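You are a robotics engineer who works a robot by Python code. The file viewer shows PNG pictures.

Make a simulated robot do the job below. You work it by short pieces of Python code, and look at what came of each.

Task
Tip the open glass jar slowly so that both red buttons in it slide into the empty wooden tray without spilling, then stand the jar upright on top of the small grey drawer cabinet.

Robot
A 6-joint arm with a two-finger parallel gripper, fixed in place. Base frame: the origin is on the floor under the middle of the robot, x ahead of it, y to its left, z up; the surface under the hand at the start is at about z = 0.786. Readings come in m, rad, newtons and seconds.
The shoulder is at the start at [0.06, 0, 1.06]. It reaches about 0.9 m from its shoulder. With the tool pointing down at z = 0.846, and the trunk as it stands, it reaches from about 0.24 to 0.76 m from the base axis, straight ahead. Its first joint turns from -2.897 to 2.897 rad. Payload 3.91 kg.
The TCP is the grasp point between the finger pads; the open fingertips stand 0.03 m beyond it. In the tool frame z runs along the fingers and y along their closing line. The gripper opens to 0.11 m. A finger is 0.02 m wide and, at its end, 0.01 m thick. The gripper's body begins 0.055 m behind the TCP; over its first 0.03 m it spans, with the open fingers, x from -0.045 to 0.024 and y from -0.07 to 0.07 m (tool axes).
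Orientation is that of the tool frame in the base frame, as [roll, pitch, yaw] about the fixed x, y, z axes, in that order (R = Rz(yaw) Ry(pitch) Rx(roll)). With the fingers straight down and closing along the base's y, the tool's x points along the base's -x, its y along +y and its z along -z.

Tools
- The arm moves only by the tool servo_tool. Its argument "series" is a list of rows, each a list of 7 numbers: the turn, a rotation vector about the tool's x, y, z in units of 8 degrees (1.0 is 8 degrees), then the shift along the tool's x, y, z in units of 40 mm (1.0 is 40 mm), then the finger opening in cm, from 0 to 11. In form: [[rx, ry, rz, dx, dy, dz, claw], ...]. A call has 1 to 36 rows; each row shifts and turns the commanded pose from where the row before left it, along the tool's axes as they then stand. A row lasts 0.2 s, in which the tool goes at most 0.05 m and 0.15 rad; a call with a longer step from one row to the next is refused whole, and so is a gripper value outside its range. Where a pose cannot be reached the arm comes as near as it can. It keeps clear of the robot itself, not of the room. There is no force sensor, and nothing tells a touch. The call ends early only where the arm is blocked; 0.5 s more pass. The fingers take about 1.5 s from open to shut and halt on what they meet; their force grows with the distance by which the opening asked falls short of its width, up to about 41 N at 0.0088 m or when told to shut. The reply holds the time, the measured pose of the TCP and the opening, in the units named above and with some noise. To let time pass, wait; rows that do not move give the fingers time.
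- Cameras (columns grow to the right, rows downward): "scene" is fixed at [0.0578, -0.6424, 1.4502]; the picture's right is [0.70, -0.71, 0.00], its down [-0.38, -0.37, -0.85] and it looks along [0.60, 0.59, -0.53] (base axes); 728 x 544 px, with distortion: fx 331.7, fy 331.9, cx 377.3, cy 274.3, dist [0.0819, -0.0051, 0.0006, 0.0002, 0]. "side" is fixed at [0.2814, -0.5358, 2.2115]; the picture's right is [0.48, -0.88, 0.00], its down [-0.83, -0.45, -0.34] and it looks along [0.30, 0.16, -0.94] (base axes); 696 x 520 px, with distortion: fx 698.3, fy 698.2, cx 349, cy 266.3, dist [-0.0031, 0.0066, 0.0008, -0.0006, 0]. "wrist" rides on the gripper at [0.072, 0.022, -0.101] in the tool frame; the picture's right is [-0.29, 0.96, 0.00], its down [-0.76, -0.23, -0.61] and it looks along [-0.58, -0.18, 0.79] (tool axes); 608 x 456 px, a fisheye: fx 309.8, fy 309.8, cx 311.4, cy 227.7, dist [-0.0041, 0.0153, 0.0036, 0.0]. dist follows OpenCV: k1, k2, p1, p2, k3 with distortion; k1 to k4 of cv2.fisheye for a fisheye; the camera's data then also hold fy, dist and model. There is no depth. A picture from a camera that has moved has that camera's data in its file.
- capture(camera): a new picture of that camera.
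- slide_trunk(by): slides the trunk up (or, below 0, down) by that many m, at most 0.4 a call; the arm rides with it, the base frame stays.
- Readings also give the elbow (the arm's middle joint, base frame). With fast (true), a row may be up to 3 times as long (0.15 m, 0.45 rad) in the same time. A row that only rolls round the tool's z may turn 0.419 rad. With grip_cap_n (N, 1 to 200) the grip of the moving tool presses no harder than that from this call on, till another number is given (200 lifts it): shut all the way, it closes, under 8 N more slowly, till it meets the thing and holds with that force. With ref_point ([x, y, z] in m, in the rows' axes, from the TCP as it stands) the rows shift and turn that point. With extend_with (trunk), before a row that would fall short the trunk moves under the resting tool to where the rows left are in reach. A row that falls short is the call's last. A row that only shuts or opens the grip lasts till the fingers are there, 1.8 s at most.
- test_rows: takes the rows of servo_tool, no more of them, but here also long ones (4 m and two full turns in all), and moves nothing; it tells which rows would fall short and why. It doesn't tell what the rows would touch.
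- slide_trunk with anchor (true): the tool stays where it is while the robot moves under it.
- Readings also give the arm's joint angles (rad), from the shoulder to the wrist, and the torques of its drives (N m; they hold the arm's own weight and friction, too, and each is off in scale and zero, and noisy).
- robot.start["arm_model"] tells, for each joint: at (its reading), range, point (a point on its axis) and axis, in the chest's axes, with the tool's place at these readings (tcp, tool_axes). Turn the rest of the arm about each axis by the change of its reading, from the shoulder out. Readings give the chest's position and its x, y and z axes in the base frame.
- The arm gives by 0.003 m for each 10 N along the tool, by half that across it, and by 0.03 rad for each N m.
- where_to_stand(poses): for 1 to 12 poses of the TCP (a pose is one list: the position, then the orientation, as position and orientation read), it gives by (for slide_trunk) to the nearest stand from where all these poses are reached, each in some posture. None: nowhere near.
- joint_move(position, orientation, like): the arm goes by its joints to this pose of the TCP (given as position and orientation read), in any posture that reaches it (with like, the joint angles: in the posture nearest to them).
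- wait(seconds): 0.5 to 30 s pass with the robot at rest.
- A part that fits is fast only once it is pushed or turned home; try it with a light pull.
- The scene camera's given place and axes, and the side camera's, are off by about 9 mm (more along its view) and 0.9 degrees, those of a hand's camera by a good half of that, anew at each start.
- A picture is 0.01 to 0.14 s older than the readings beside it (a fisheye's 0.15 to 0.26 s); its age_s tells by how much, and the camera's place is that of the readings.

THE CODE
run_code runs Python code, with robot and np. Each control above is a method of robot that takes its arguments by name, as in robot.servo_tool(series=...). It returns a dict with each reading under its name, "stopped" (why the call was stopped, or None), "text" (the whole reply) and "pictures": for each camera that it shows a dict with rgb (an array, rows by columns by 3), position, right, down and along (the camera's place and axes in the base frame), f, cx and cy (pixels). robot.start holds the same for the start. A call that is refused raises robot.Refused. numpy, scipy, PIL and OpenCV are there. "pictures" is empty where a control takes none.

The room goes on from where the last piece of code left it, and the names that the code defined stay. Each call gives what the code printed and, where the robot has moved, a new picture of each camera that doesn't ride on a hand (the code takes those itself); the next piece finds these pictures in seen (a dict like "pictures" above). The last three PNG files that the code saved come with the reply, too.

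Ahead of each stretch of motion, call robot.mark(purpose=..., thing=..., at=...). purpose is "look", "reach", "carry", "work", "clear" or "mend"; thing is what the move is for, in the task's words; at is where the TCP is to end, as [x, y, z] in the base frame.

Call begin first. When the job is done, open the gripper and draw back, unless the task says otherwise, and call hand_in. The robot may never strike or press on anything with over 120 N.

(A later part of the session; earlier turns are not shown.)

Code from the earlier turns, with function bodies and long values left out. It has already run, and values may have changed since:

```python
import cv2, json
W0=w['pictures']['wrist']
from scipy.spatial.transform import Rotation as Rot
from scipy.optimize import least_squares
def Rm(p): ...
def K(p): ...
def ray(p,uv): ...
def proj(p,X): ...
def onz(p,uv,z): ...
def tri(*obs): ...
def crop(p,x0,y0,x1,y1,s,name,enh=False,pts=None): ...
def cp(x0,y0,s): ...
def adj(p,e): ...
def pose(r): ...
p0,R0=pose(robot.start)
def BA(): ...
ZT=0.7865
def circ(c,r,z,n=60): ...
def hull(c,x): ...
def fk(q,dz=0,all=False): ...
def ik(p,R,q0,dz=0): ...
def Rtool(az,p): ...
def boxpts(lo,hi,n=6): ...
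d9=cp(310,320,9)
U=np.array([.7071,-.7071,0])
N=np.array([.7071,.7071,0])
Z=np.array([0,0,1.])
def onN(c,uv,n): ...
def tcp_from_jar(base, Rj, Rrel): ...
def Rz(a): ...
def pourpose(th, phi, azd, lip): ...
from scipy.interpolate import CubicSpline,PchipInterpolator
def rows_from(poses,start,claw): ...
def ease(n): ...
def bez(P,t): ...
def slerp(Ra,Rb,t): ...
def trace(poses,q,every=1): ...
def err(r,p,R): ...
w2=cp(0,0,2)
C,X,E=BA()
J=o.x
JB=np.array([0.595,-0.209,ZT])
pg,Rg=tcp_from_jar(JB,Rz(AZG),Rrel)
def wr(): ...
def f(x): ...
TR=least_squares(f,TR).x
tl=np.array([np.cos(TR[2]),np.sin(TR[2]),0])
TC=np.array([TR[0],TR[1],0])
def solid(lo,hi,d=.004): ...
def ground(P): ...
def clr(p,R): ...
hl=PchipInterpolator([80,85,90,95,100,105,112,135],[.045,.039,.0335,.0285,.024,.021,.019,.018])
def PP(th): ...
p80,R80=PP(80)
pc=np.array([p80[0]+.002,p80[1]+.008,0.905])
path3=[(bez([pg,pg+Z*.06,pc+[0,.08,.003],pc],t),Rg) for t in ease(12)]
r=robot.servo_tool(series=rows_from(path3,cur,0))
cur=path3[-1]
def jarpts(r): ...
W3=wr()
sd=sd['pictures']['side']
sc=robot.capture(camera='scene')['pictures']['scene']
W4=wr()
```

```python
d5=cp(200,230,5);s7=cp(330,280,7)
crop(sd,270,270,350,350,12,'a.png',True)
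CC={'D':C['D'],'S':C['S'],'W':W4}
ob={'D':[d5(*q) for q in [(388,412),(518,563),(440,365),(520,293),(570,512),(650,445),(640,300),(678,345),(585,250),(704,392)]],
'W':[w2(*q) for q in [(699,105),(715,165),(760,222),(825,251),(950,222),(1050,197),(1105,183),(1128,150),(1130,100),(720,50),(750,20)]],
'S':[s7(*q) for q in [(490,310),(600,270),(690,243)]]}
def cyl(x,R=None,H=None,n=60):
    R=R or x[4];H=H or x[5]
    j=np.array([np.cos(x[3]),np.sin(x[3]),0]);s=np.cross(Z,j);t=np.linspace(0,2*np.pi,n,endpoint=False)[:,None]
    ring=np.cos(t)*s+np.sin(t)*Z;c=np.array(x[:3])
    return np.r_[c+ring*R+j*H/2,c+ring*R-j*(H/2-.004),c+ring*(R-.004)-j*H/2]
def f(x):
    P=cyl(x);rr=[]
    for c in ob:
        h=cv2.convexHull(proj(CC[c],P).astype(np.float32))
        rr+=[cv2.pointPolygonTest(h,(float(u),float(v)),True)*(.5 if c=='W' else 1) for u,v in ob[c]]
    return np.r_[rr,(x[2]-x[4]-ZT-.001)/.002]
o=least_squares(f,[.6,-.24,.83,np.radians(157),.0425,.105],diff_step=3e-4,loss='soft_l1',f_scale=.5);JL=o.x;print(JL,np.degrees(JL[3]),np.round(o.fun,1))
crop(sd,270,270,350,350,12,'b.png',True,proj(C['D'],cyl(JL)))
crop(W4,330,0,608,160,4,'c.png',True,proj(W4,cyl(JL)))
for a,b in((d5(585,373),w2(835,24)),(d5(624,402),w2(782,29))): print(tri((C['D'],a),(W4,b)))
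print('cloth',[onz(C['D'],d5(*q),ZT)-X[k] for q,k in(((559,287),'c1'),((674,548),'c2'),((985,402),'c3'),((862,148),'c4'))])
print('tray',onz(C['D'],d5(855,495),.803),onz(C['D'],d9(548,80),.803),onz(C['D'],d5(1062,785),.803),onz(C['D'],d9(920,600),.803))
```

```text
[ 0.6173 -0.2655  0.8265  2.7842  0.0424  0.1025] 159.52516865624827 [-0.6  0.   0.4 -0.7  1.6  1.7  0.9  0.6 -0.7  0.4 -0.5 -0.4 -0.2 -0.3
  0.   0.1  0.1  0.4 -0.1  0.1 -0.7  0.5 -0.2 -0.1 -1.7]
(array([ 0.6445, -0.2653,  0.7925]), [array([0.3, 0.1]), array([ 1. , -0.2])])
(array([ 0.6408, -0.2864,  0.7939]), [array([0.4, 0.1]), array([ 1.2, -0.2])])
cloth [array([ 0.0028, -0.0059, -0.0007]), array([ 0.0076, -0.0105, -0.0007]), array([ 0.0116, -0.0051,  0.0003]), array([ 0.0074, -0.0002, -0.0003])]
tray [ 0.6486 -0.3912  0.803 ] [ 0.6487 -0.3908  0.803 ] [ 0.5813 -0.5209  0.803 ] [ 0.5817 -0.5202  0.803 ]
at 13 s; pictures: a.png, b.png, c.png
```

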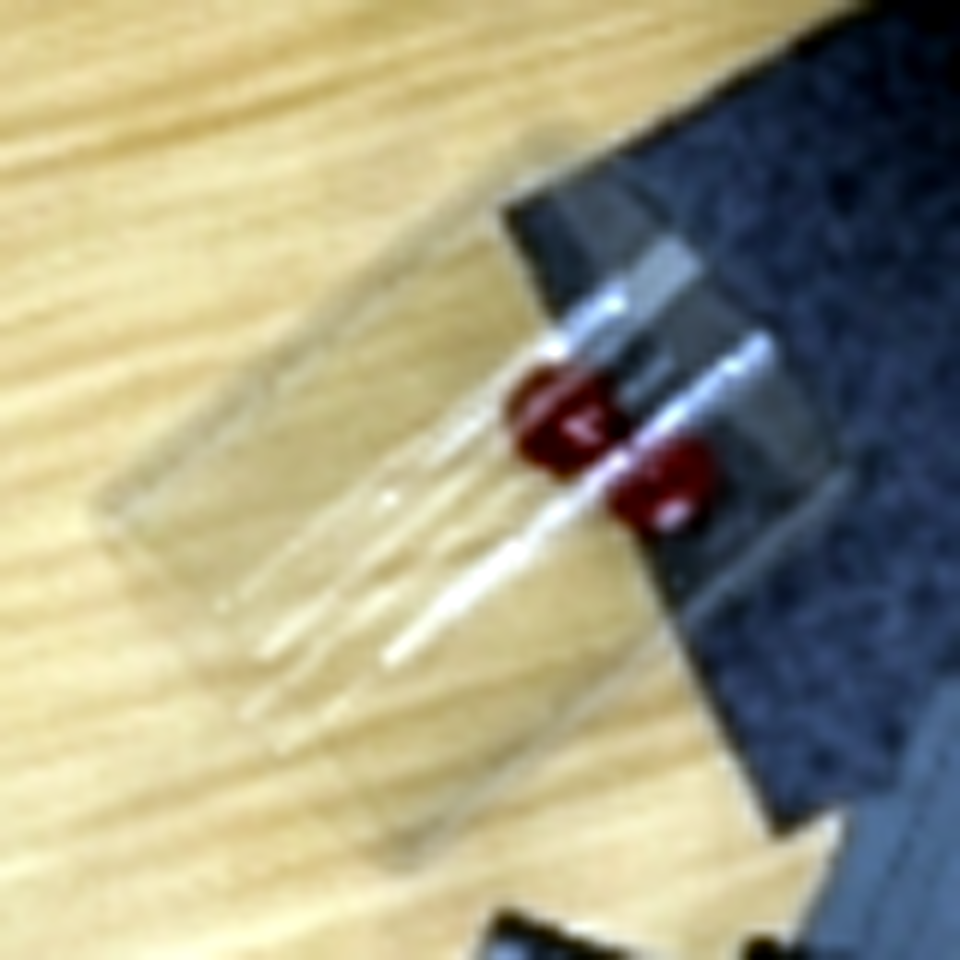

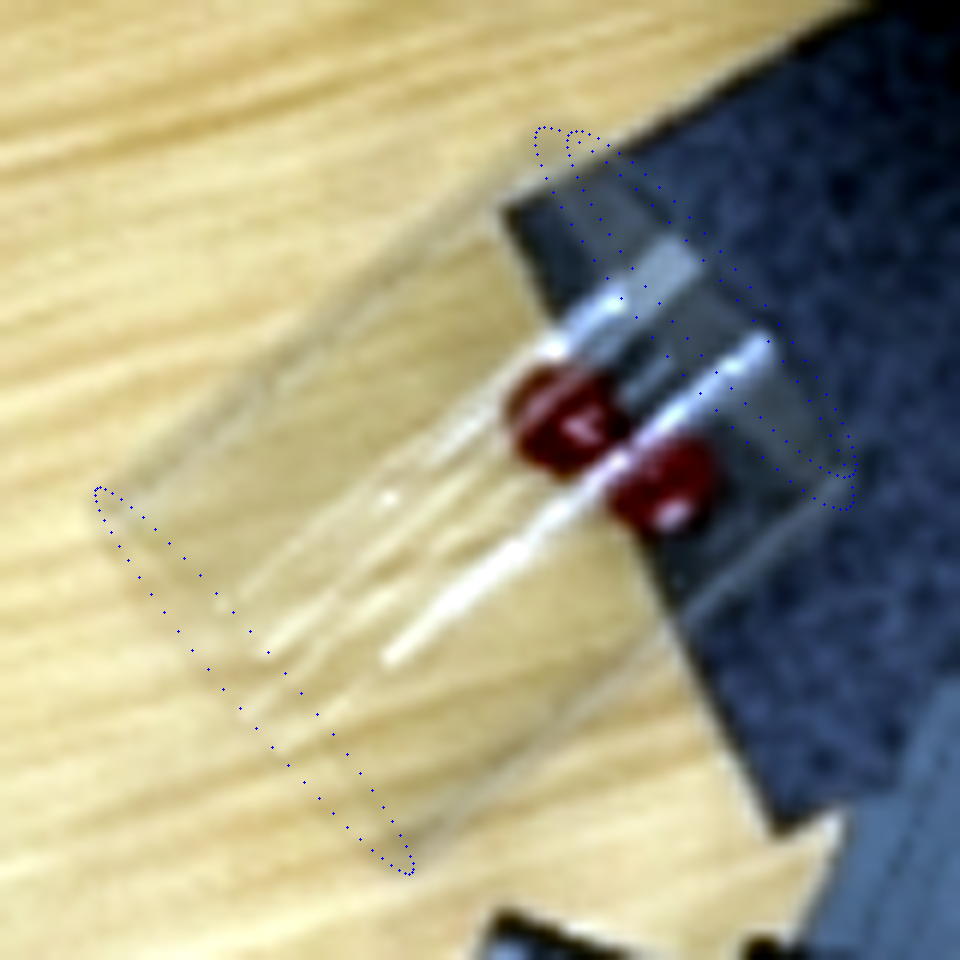

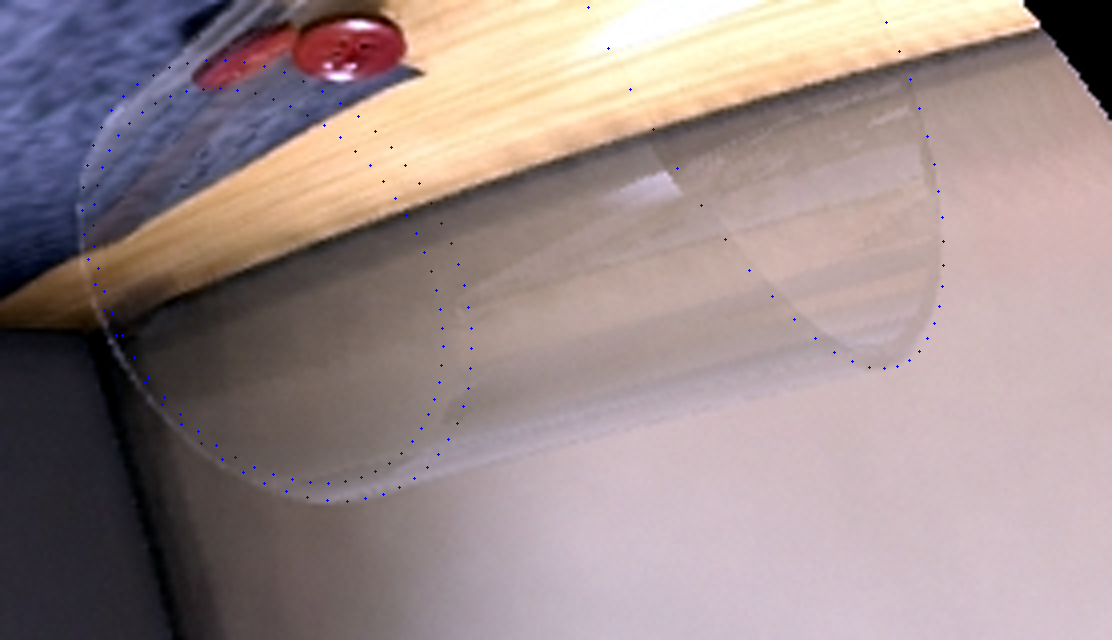

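```python
RJ=0.0425;HJ=0.104
P2=15;HG2=0.052;OFF2=0.002
Rrel2=Rtool(0,P2)@Rz(180)
def dvec(a): return np.array([np.cos(np.radians(a)),np.sin(np.radians(a)),0])
def Rjar(A,th): return Rz(A)@Rot.from_euler('y',th,degrees=True).as_matrix()   # mouth tipped by th toward azimuth A; jar x = low side
def tcp2(base,Rj):
    R=Rj@Rrel2;return base+Rj@np.array([0,0,HG2])-OFF2*R[:,2],R
def from_centre(c,A,th):
    Rj=Rjar(A,th);return tcp2(c-Rj@np.array([0,0,HG2]),Rj)
def from_lip(lip,A,th):
    Rj=Rjar(A,th);return tcp2(lip-Rj@np.array([RJ,0,HJ]),Rj)
JC=np.array([JL[0],JL[1],ZT+RJ+.0005]);AJ=158.7
pg2,Rg2=from_centre(JC,AJ,90);ppre2=pg2-0.095*Rg2[:,2]
path4=[(bez([cur[0],cur[0]+[0,.02,.04],ppre2-.035*Rg2[:,2],ppre2],t),slerp(cur[1],Rg2,t)) for t in ease(13)]
q=trace(path4+[(pg2,Rg2)],r['joint angles'])
print('tips',[round((solid([-.01,-.065,.02],[.01,.065,.03])@R.T+p)[:,2].min(),3) for p,R in path4])
AP=np.degrees(TR[2])+180
LIP=TC+0.012*tl
key=[from_centre(JC+Z*.05,AJ,80)]
pe,Re=from_lip(LIP+Z*(ZT+.06),AP,78)
key+=[from_centre((JC+Z*.06)*(1-t)+pe*t,AJ+(AP-AJ)*t,78) for t in(.33,.66)]+[(pe,Re)]+[from_lip(LIP+Z*(ZT+.02),AP,th) for th in(95,110,125)]
print('pour');q=trace(key,q)
pp,Rp=tcp2(.865*U+.29*N+Z*1.013,Rz(-15))
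pa,Ra=key[-2]
key2=[(bez([pa,pa+Z*.2,pp-.17*dvec(-15)+Z*.02,pp],t),slerp(Ra,Rp,min(1,t/.85))) for t in np.linspace(.1,1,10)]+[(pp-Z*.02,Rp)]
print('place');q=trace(key2,q)
print(robot.test_rows(series=rows_from(path4[::2]+[(pg2,Rg2)]+key+key2,cur,11))['text'])
```

```text
0 [ 0.5813 -0.3702  0.9067] [ 0.86  1.08  1.29  1.63  0.86 -2.25] 0.0 cam 0.074 wr [ 0.398 -0.395  0.996] el [ 0.259 -0.233  1.257]
1 [ 0.5814 -0.367   0.9116] [ 0.85  1.05  1.31  1.61  0.82 -2.2 ] 0.0 cam 0.085 wr [ 0.401 -0.388  1.007] el [ 0.258 -0.226  1.266]
2 [ 0.5815 -0.3603  0.9187] [ 0.82  1.    1.33  1.55  0.75 -2.11] 0.0 cam 0.101 wr [ 0.407 -0.377  1.025] el [ 0.257 -0.214  1.28 ]
3 [ 0.5819 -0.3491  0.9268] [ 0.79  0.95  1.36  1.46  0.66 -1.97] 0.0 cam 0.122 wr [ 0.416 -0.359  1.046] el [ 0.255 -0.198  1.295]
4 [ 0.5826 -0.3334  0.9344] [ 0.74  0.89  1.39  1.31  0.57 -1.75] 0.0 cam 0.141 wr [ 0.428 -0.337  1.069] el [ 0.254 -0.178  1.311]
5 [ 0.5838 -0.3147  0.94  ] [ 0.68  0.84  1.41  1.07  0.5  -1.44] 0.0 cam 0.16 wr [ 0.444 -0.311  1.09 ] el [ 0.255 -0.159  1.324]
6 [ 0.5853 -0.2955  0.9427] [ 0.62  0.81  1.4   0.76  0.47 -1.06] 0.0 cam 0.176 wr [ 0.462 -0.286  1.106] el [ 0.257 -0.141  1.332]
7 [ 0.5871 -0.2788  0.9422] [ 0.56  0.8   1.38  0.46  0.51 -0.69] 0.0 cam 0.189 wr [ 0.482 -0.265  1.118] el [ 0.263 -0.128  1.334]
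8 [ 0.589  -0.2666  0.9389] [ 0.51  0.81  1.34  0.26  0.58 -0.43] 0.0 cam 0.196 wr [ 0.501 -0.25   1.124] el [ 0.27  -0.12   1.332]
9 [ 0.5909 -0.2595  0.9338] [ 0.48  0.83  1.29  0.14  0.66 -0.26] 0.0 cam 0.201 wr [ 0.519 -0.241  1.125] el [ 0.279 -0.116  1.326]
10 [ 0.5925 -0.2567  0.9286] [ 0.46  0.86  1.25  0.07  0.73 -0.17] 0.0 cam 0.202 wr [ 0.533 -0.238  1.124] el [ 0.287 -0.115  1.32 ]
11 [ 0.5935 -0.2563  0.9246] [ 0.46  0.88  1.21  0.04  0.78 -0.12] 0.0 cam 0.202 wr [ 0.542 -0.237  1.122] el [ 0.293 -0.115  1.315]
12 [ 0.5939 -0.2563  0.9232] [ 0.45  0.88  1.2   0.03  0.79 -0.1 ] 0.0 cam 0.202 wr [ 0.545 -0.237  1.121] el [ 0.295 -0.115  1.313]
13 [ 0.6168 -0.2653  0.8314] [ 0.45  1.1   1.1   0.03  0.68 -0.1 ] 0.0 cam 0.11 wr [ 0.567 -0.246  1.029] el [ 0.339 -0.135  1.251]
tips [np.float64(0.884), np.float64(0.888), np.float64(0.893), np.float64(0.899), np.float64(0.904), np.float64(0.908), np.float64(0.909), np.float64(0.908), np.float64(0.905), np.float64(0.901), np.float64(0.896), np.float64(0.893), np.float64(0.892)]
pour
0 [ 0.6171 -0.2654  0.8815] [ 0.45  1.09  0.92  0.01  1.05 -0.08] 0.0 cam 0.178 wr [ 0.601 -0.259  1.086] el [ 0.337 -0.133  1.255]
1 [ 0.5874 -0.3396  0.8881] [ 0.56  1.13  0.82 -0.02  1.15  0.37] 0.0 cam 0.188 wr [ 0.581 -0.331  1.093] el [ 0.326 -0.169  1.243]
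2 [ 0.5576 -0.4139  0.8847] [ 0.68  1.2   0.67 -0.04  1.23  0.81] 0.0 cam 0.185 wr [ 0.557 -0.403  1.089] el [ 0.314 -0.207  1.218]
3 [ 0.5269 -0.4905  0.8793] [ 0.79  1.34  0.39 -0.05  1.39  1.27] 0.0 cam 0.179 wr [ 0.532 -0.481  1.084] el [ 0.303 -0.248  1.17 ]
4 [ 0.5326 -0.4797  0.8552] [ 0.69  1.32  0.56 -0.37  1.21  1.49] 0.0 cam 0.124 wr [ 0.565 -0.418  1.048] el [ 0.325 -0.22   1.179]
5 [ 0.5392 -0.4671  0.8659] [ 0.6   1.31  0.63 -0.66  1.21  1.7 ] 0.0 cam 0.103 wr [ 0.594 -0.363  1.034] el [ 0.343 -0.193  1.183]
6 [ 0.5469 -0.4525  0.8724] [ 0.51  1.35  0.65 -0.92  1.29  1.89] 0.0 cam 0.077 wr [ 0.62  -0.314  1.004] el [ 0.363 -0.17   1.169]
place
0 [ 0.5425 -0.4642  0.9206] [ 0.64  1.16  0.7  -0.45  1.17  1.71] 0.0 cam 0.183 wr [ 0.568 -0.381  1.106] el [ 0.317 -0.194  1.231]
1 [ 0.5521 -0.4565  0.9653] [ 0.68  1.06  0.74 -0.24  1.12  1.74] 0.0 cam 0.251 wr [ 0.544 -0.393  1.16 ] el [ 0.294 -0.191  1.264]
2 [ 0.5677 -0.4456  1.001 ] [ 0.71  0.98  0.78 -0.04  1.06  1.79] 0.0 cam 0.307 wr [ 0.522 -0.398  1.195] el [ 0.276 -0.186  1.286]
3 [ 0.5889 -0.4329  1.0283] [0.73 0.92 0.83 0.16 0.96 1.84] 0.0 cam 0.351 wr [ 0.506 -0.397  1.212] el [ 0.263 -0.181  1.302]
4 [ 0.6154 -0.4201  1.0482] [0.73 0.89 0.89 0.38 0.83 1.87] 0.0 cam 0.382 wr [ 0.498 -0.39   1.214] el [ 0.257 -0.176  1.311]
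5 [ 0.6469 -0.4086  1.0615] [0.71 0.88 0.94 0.63 0.66 1.85] 0.0 cam 0.395 wr [ 0.499 -0.379  1.201] el [ 0.258 -0.172  1.313]
6 [ 0.6829 -0.3999  1.069 ] [0.68 0.91 0.96 0.97 0.5  1.74] 0.0 cam 0.393 wr [ 0.511 -0.366  1.176] el [ 0.269 -0.17   1.305]
7 [ 0.7231 -0.3955  1.0716] [0.63 0.98 0.93 1.48 0.38 1.45] 0.0 cam 0.378 wr [ 0.536 -0.351  1.143] el [ 0.29  -0.17   1.286]
8 [ 0.7672 -0.3971  1.0702] [0.59 1.1  0.78 1.65 0.32 1.4 ] 0.0 cam 0.366 wr [ 0.576 -0.346  1.123] el [ 0.317 -0.173  1.252]
9 [ 0.8148 -0.4061  1.0655] [0.56 1.27 0.45 1.16 0.32 1.92] 0.0 cam 0.361 wr [ 0.624 -0.355  1.119] el [ 0.346 -0.18   1.197]
10 [ 0.8148 -0.4061  1.0455] [0.56 1.29 0.46 1.27 0.3  1.81] 0.0 cam 0.341 wr [ 0.624 -0.355  1.099] el [ 0.348 -0.182  1.189]
every row is in reach
at 13 s; pictures: scene, side
```

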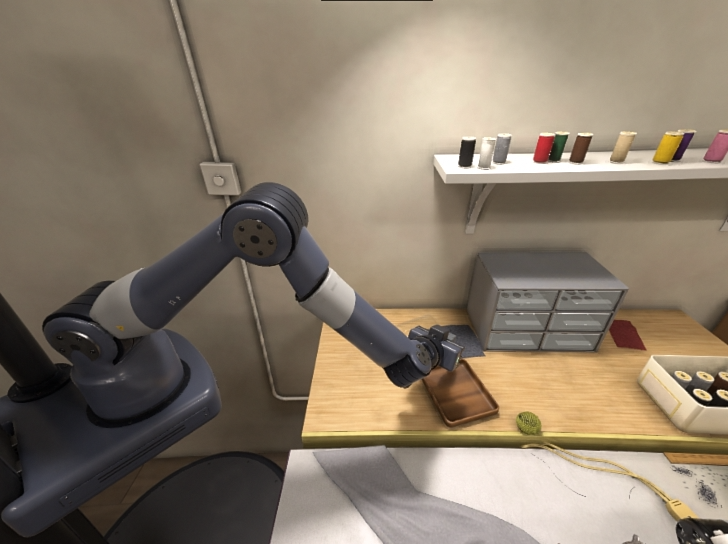

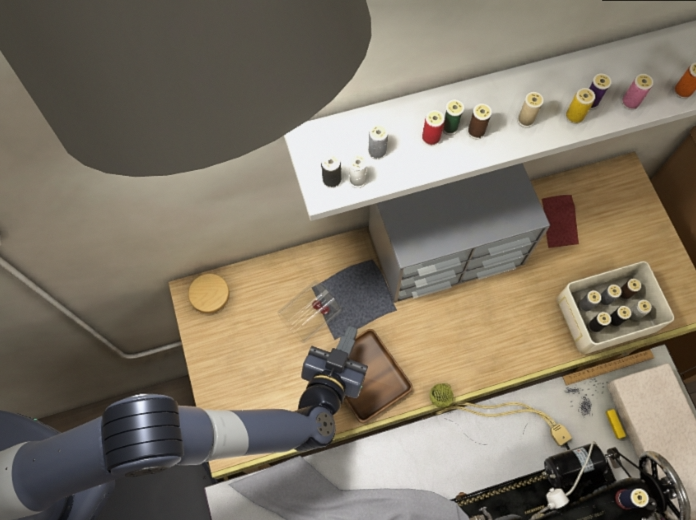

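```python
robot.mark(purpose='mend',thing='open glass jar',at=[float(v) for v in pg2])
rows=rows_from(path4,cur,11);print(np.abs(np.array(rows)).max(0))
r=robot.servo_tool(series=rows);print(r['text'],r['stopped']);cur=path4[-1];err(r,*cur)
W5=wr()
JL2=np.r_[JC,np.radians(AJ),RJ,HJ]
crop(W5,0,0,608,456,2,'a.png',False,proj(W5,cyl(JL2)))
crop(W5,180,60,460,330,4,'b.png',True)
```

```text
[ 0.2928  0.7364  0.349   0.1834  0.4838  0.13   11.    ]
time: 16.4
position: [0.5943, -0.2552, 0.9235]
orientation: [-3.14, 0.257, 2.769]
gripper_width: 0.1098
joint angles: [0.454, 0.88, 0.0, 1.208, 0.026, 0.798, -0.096]
joint torques: [0.92, -20.97, 0.06, -7.12, -0.04, -0.44, 0.01]
elbow: [0.296, -0.1178, 1.3149]
joints allow a turn about the tool's z of: [2.967, -2.793]
trunk travel left (down, up): [-0.5, 0.09]
chest position: [0.0014, 0.0, 1.0588]
chest axes: [[1.0, 0.0, -0.001], [0.0, 1.0, 0.0002], [0.001, -0.0002, 1.0]] None
err [0.0004 0.0011 0.0003] [ 0.0178  0.2882 -0.0714]
at 16 s; pictures: scene, side, a.png, b.png
```

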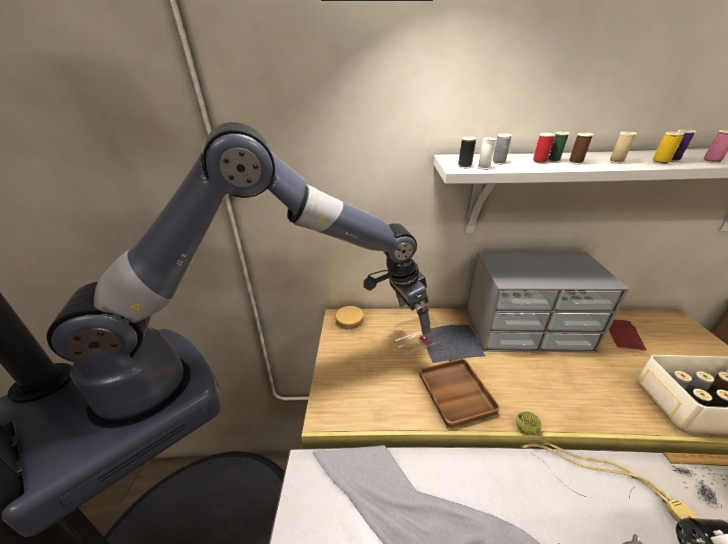

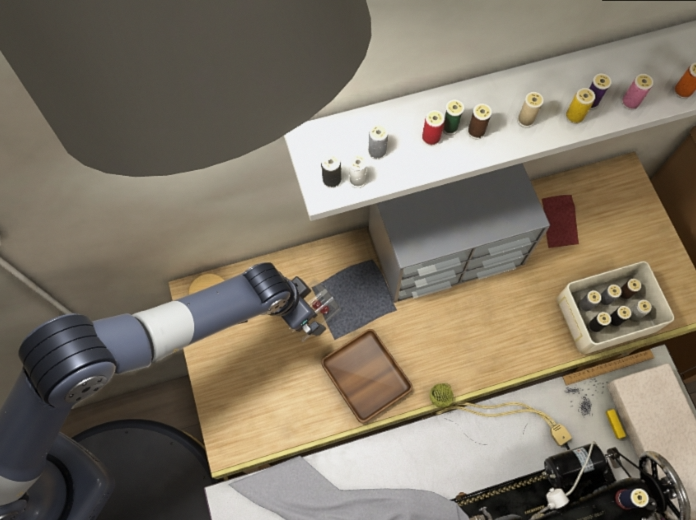

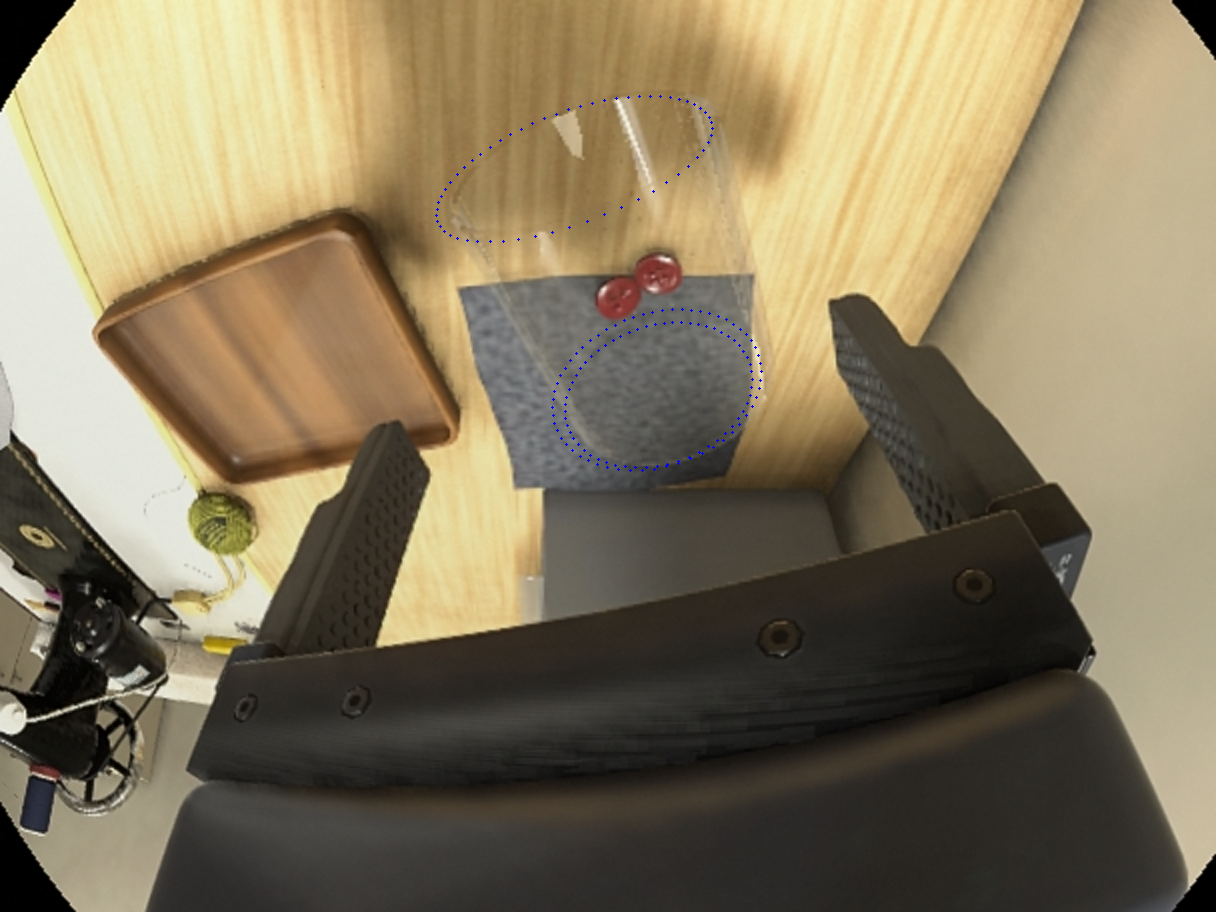

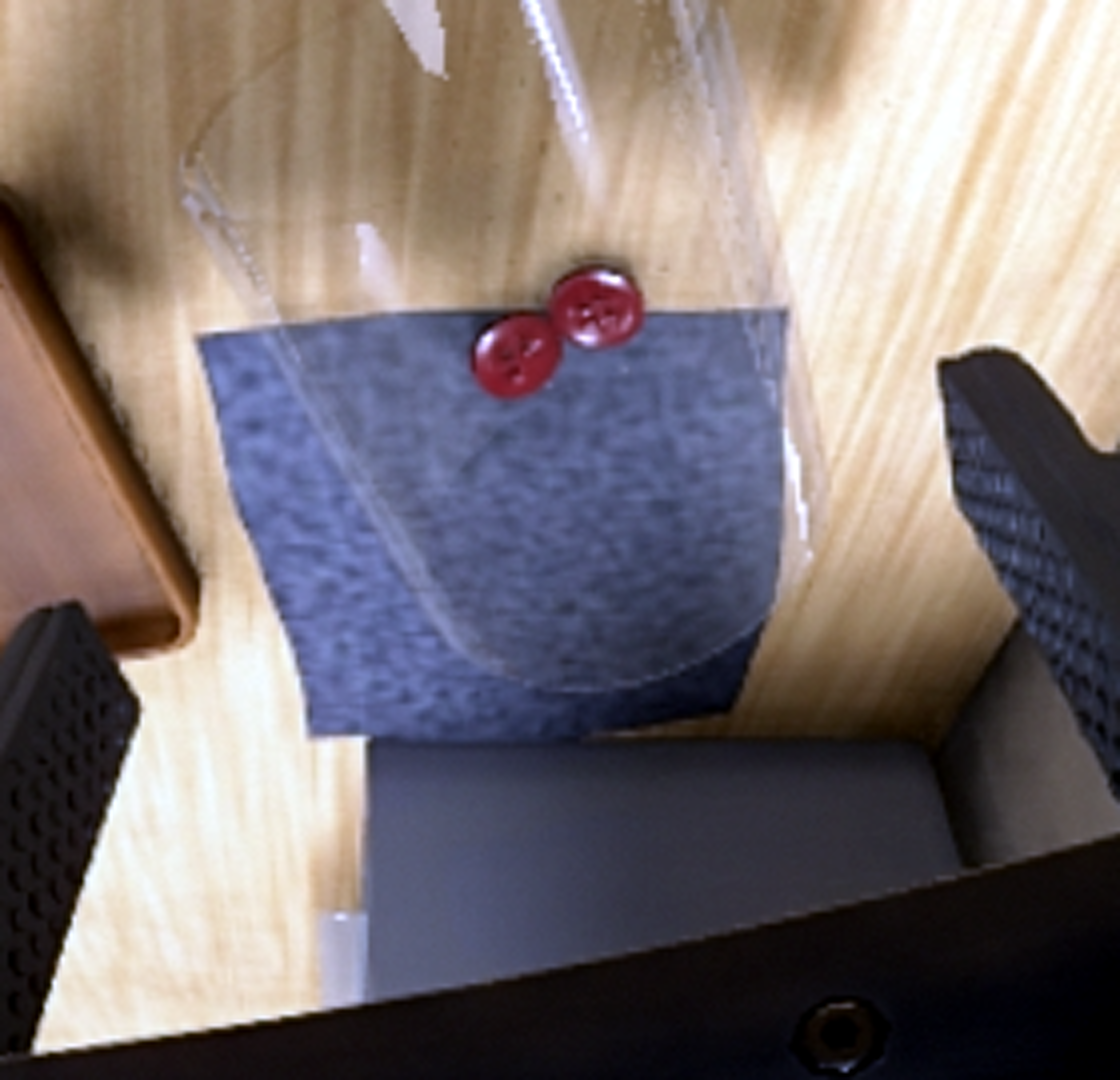

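```python
JC2=JC+0.0035*Rg2[:,1]
pg2,Rg2=from_centre(JC2,AJ,90)
path5=[(cur[0]+(pg2-cur[0])*t,Rg2) for t in ease(8)]
robot.mark(purpose='mend',thing='open glass jar',at=[float(v) for v in pg2])
r=robot.servo_tool(series=rows_from(path5,cur,11)+[[0,0,0,0,0,0,0]],grip_cap_n=200);print(r['text'],r['stopped']);cur=(pg2,Rg2);err(r,*cur)
JL2=np.r_[JC2,np.radians(AJ),RJ,HJ];jarT2=(cyl(JL2)-pg2)@Rg2
def show(r,name='a.png'):
    W=wr();p,R=pose(r);crop(W,0,0,608,456,2,name,False,proj(W,jarT2@R.T+p));return W
W6=show(r)
sc=robot.capture(camera='scene')['pictures']['scene']
crop(sc,370,280,470,380,10,'b.png',False,proj(C['S'],cyl(JL2)))
```

```text
time: 19.4
position: [0.6177, -0.261, 0.8327]
orientation: [3.137, 0.259, 2.767]
gripper_width: 0.085
joint angles: [0.445, 1.091, 0.0, 1.112, 0.037, 0.681, -0.098]
joint torques: [0.61, -22.43, 0.06, -7.14, -0.22, -0.29, 0.11]
elbow: [0.3389, -0.1347, 1.2542]
joints allow a turn about the tool's z of: [2.967, -2.793]
trunk travel left (down, up): [-0.5, 0.09]
chest position: [0.0015, 0.0, 1.0588]
chest axes: [[1.0, 0.0, -0.0011], [0.0, 1.0, 0.0002], [0.0011, -0.0002, 1.0]] None
err [-0.0004  0.001   0.0013] [ 0.2952  0.0567 -0.0948]
at 19 s; pictures: scene, side, a.png, b.png
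```

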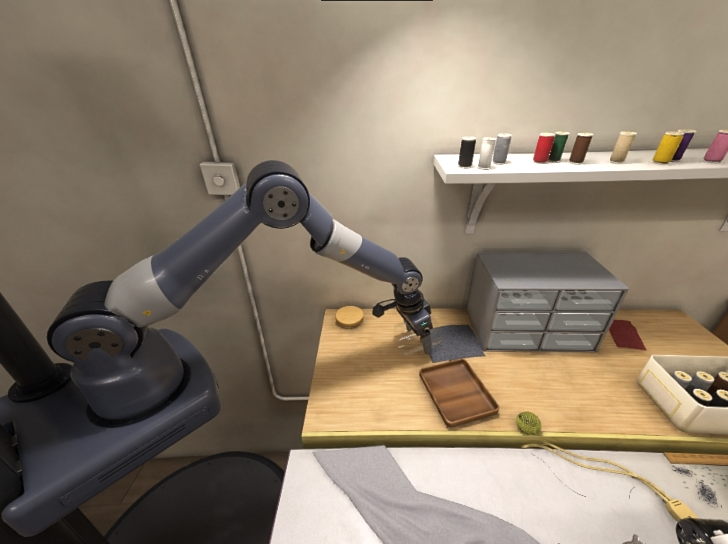

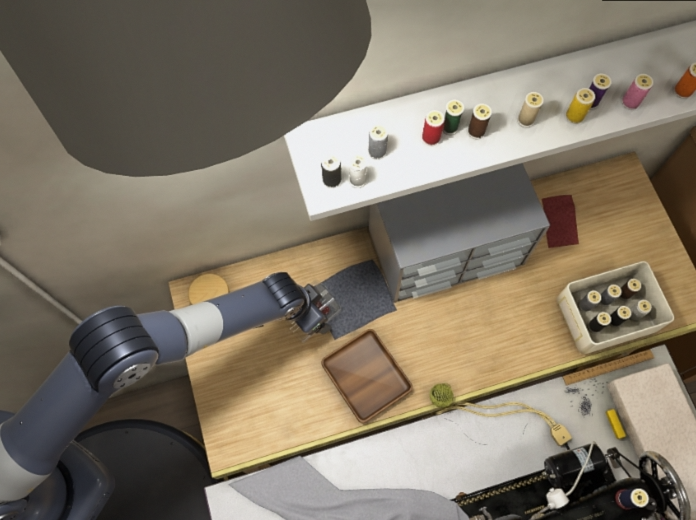

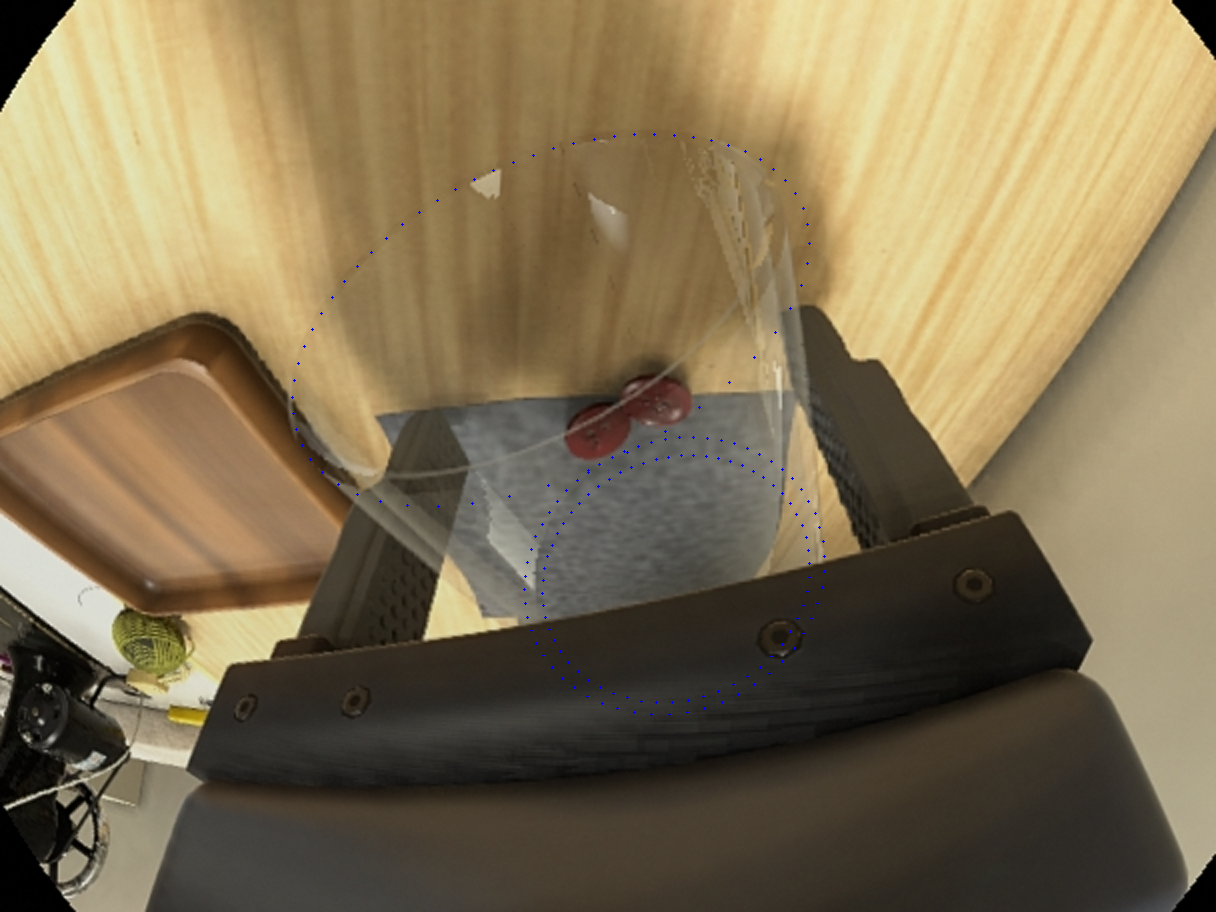

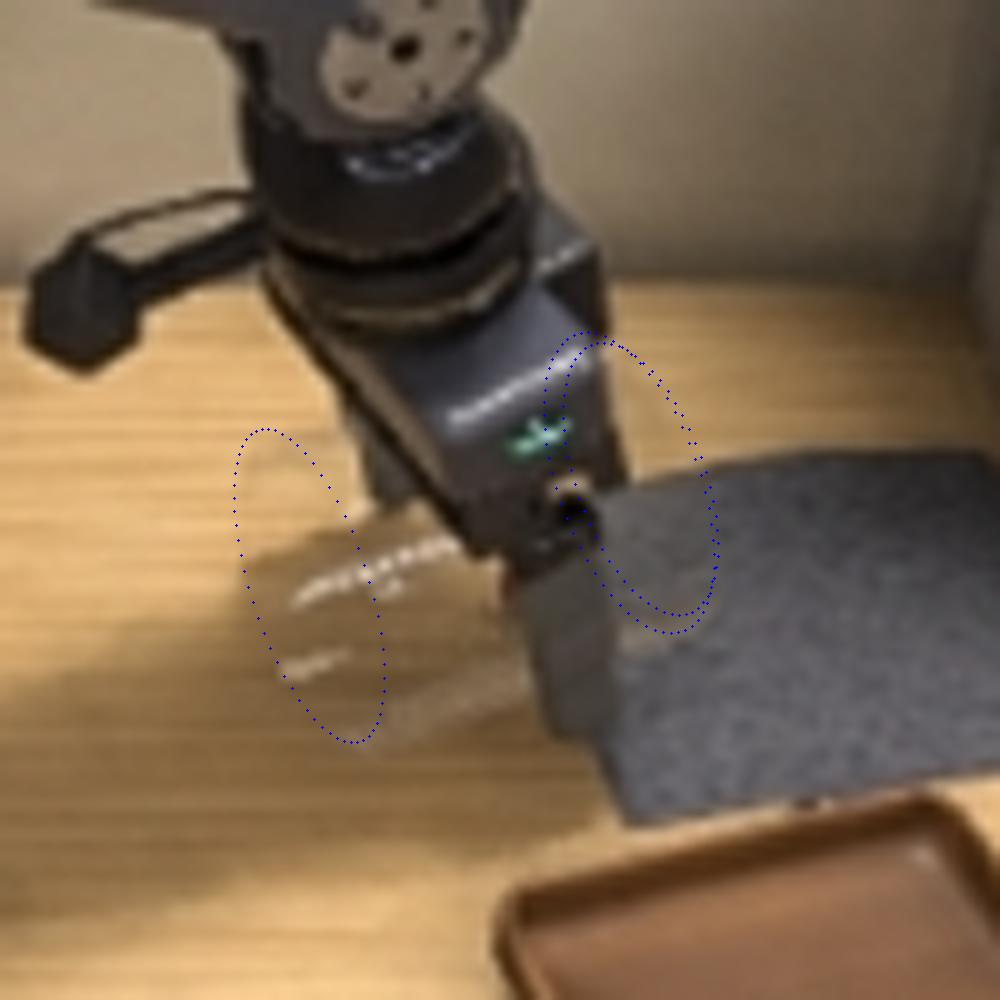

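```python
path6=[from_centre(JC2+Z*.045*t,AJ,90-11*t) for t in ease(7)]
robot.mark(purpose='mend',thing='open glass jar',at=[float(v) for v in path6[-1][0]])
r=robot.servo_tool(series=rows_from(path6,cur,0));print(r['text'],r['stopped']);cur=path6[-1];err(r,*cur)
W7=show(r)
sc=robot.capture(camera='scene')['pictures']['scene'];p,R=pose(r)
crop(sc,370,270,470,370,10,'b.png',False,proj(C['S'],jarT2@R.T+p))
```

```text
time: 21.2
position: [0.619, -0.2615, 0.8796]
orientation: [3.138, 0.066, 2.769]
gripper_width: 0.085
joint angles: [0.442, 1.098, 0.0, 0.909, 0.01, 1.068, -0.073]
joint torques: [1.0, -24.79, 0.06, -8.49, -0.03, -0.14, 0.03]
elbow: [0.3438, -0.1346, 1.252]
joints allow a turn about the tool's z of: [2.967, -2.793]
trunk travel left (down, up): [-0.5, 0.09]
chest position: [0.0018, -0.0002, 1.0588]
chest axes: [[1.0, 0.0, -0.0013], [0.0, 1.0, 0.0003], [0.0013, -0.0003, 1.0]] None
err [0.0006 0.0006 0.0031] [ 0.2708  0.1288 -0.034 ]
at 21 s; pictures: scene, side, a.png, b.png
```

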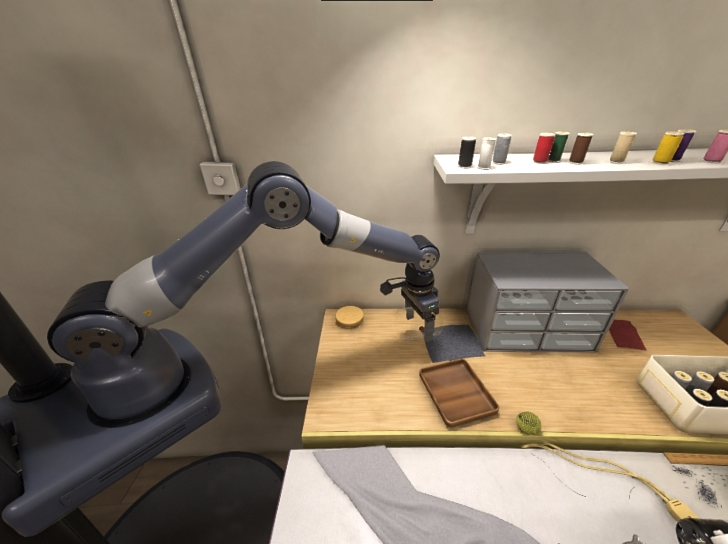

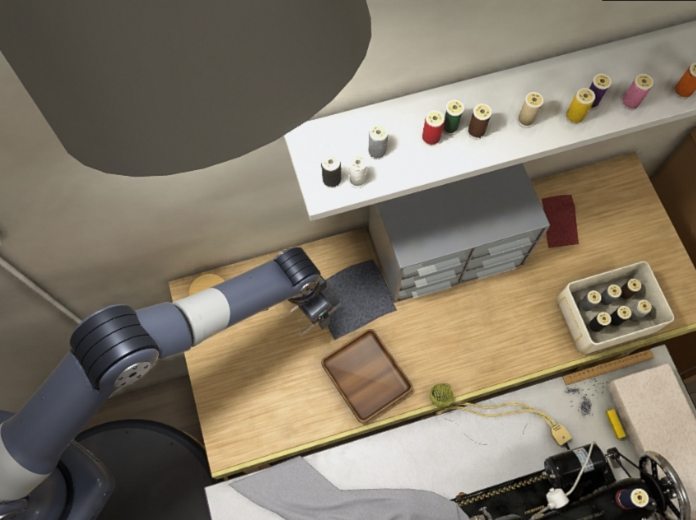

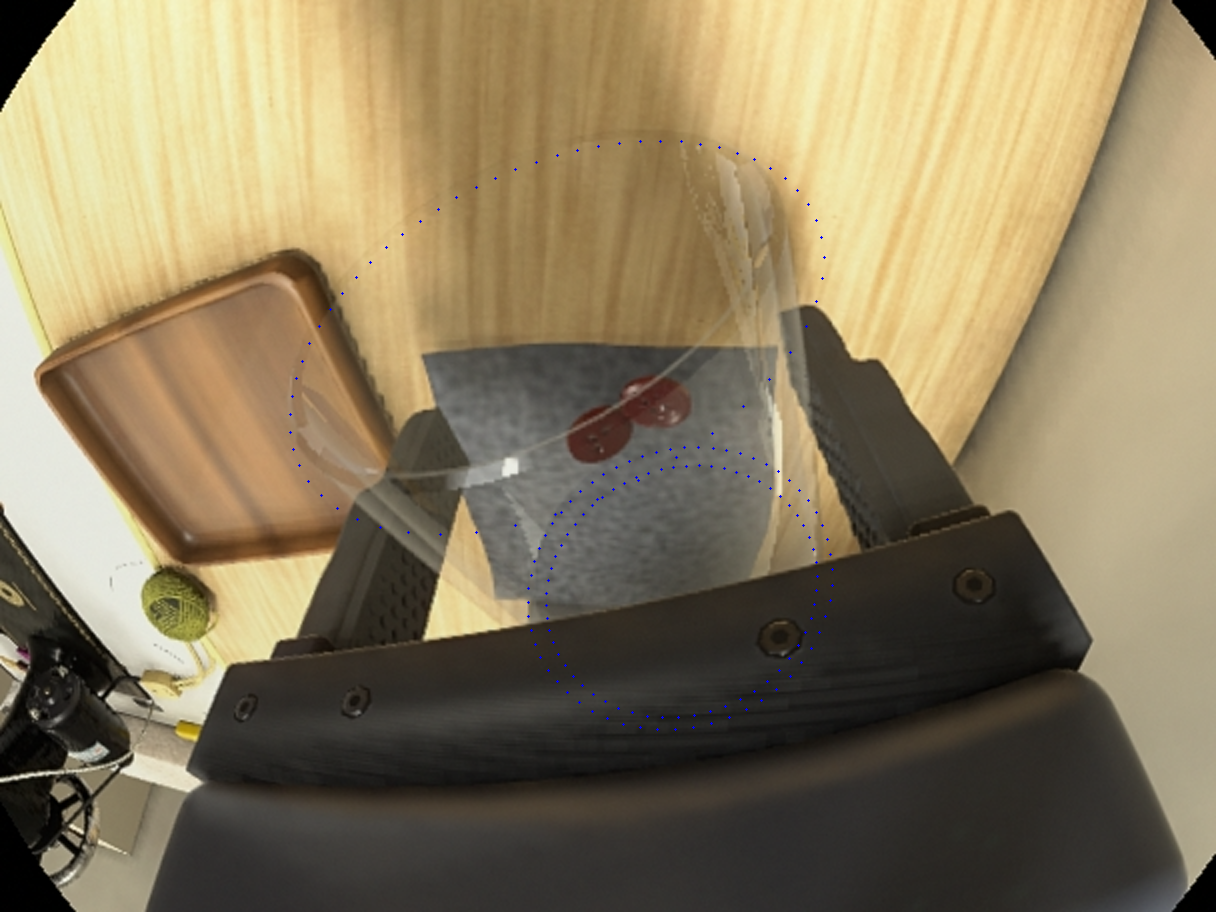

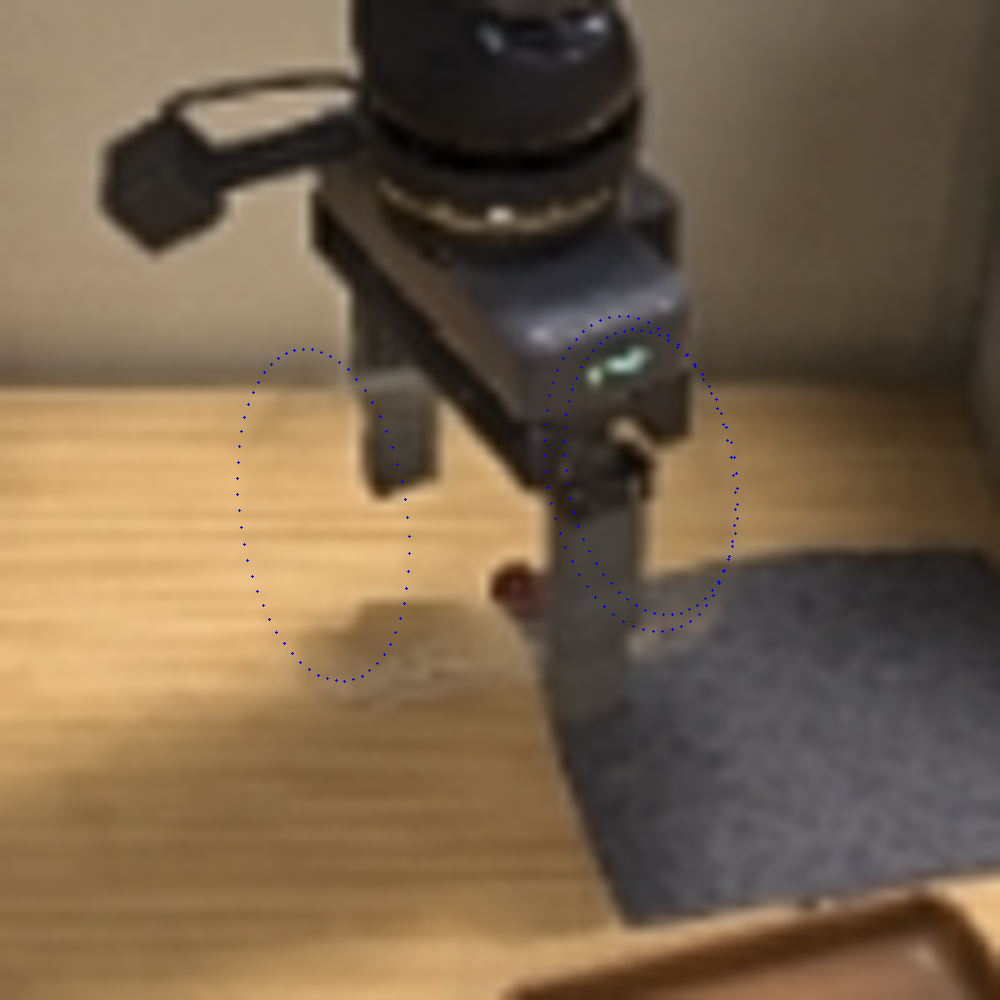

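```python
Wraw=robot.capture(camera='wrist')['pictures']['wrist'];W8=adj(Wraw,E[2])
Rct=R0.T@Rm(W0).T;pct=R0.T@(W0['position']-p0)
def toolpose(Wraw):
    R=Rm(Wraw).T@Rct.T;return Wraw['position']-R@pct,R
pt,Rt=toolpose(Wraw);print(pt-cur[0],np.degrees(Rot.from_matrix(Rt@cur[1].T).as_rotvec()))
crop(W8,130,50,430,320,4,'a.png',True)
crop(W6,130,50,430,320,4,'b.png',True)
sc=robot.capture(camera='scene')['pictures']['scene']
crop(sc,385,295,455,350,14,'c.png',True,proj(C['S'],jarT2@Rt.T+pt))
```

```text
[-0.0008  0.0023 -0.0021] [ 0.2651  0.3076 -0.094 ]
at 21 s; pictures: a.png, b.png, c.png
```

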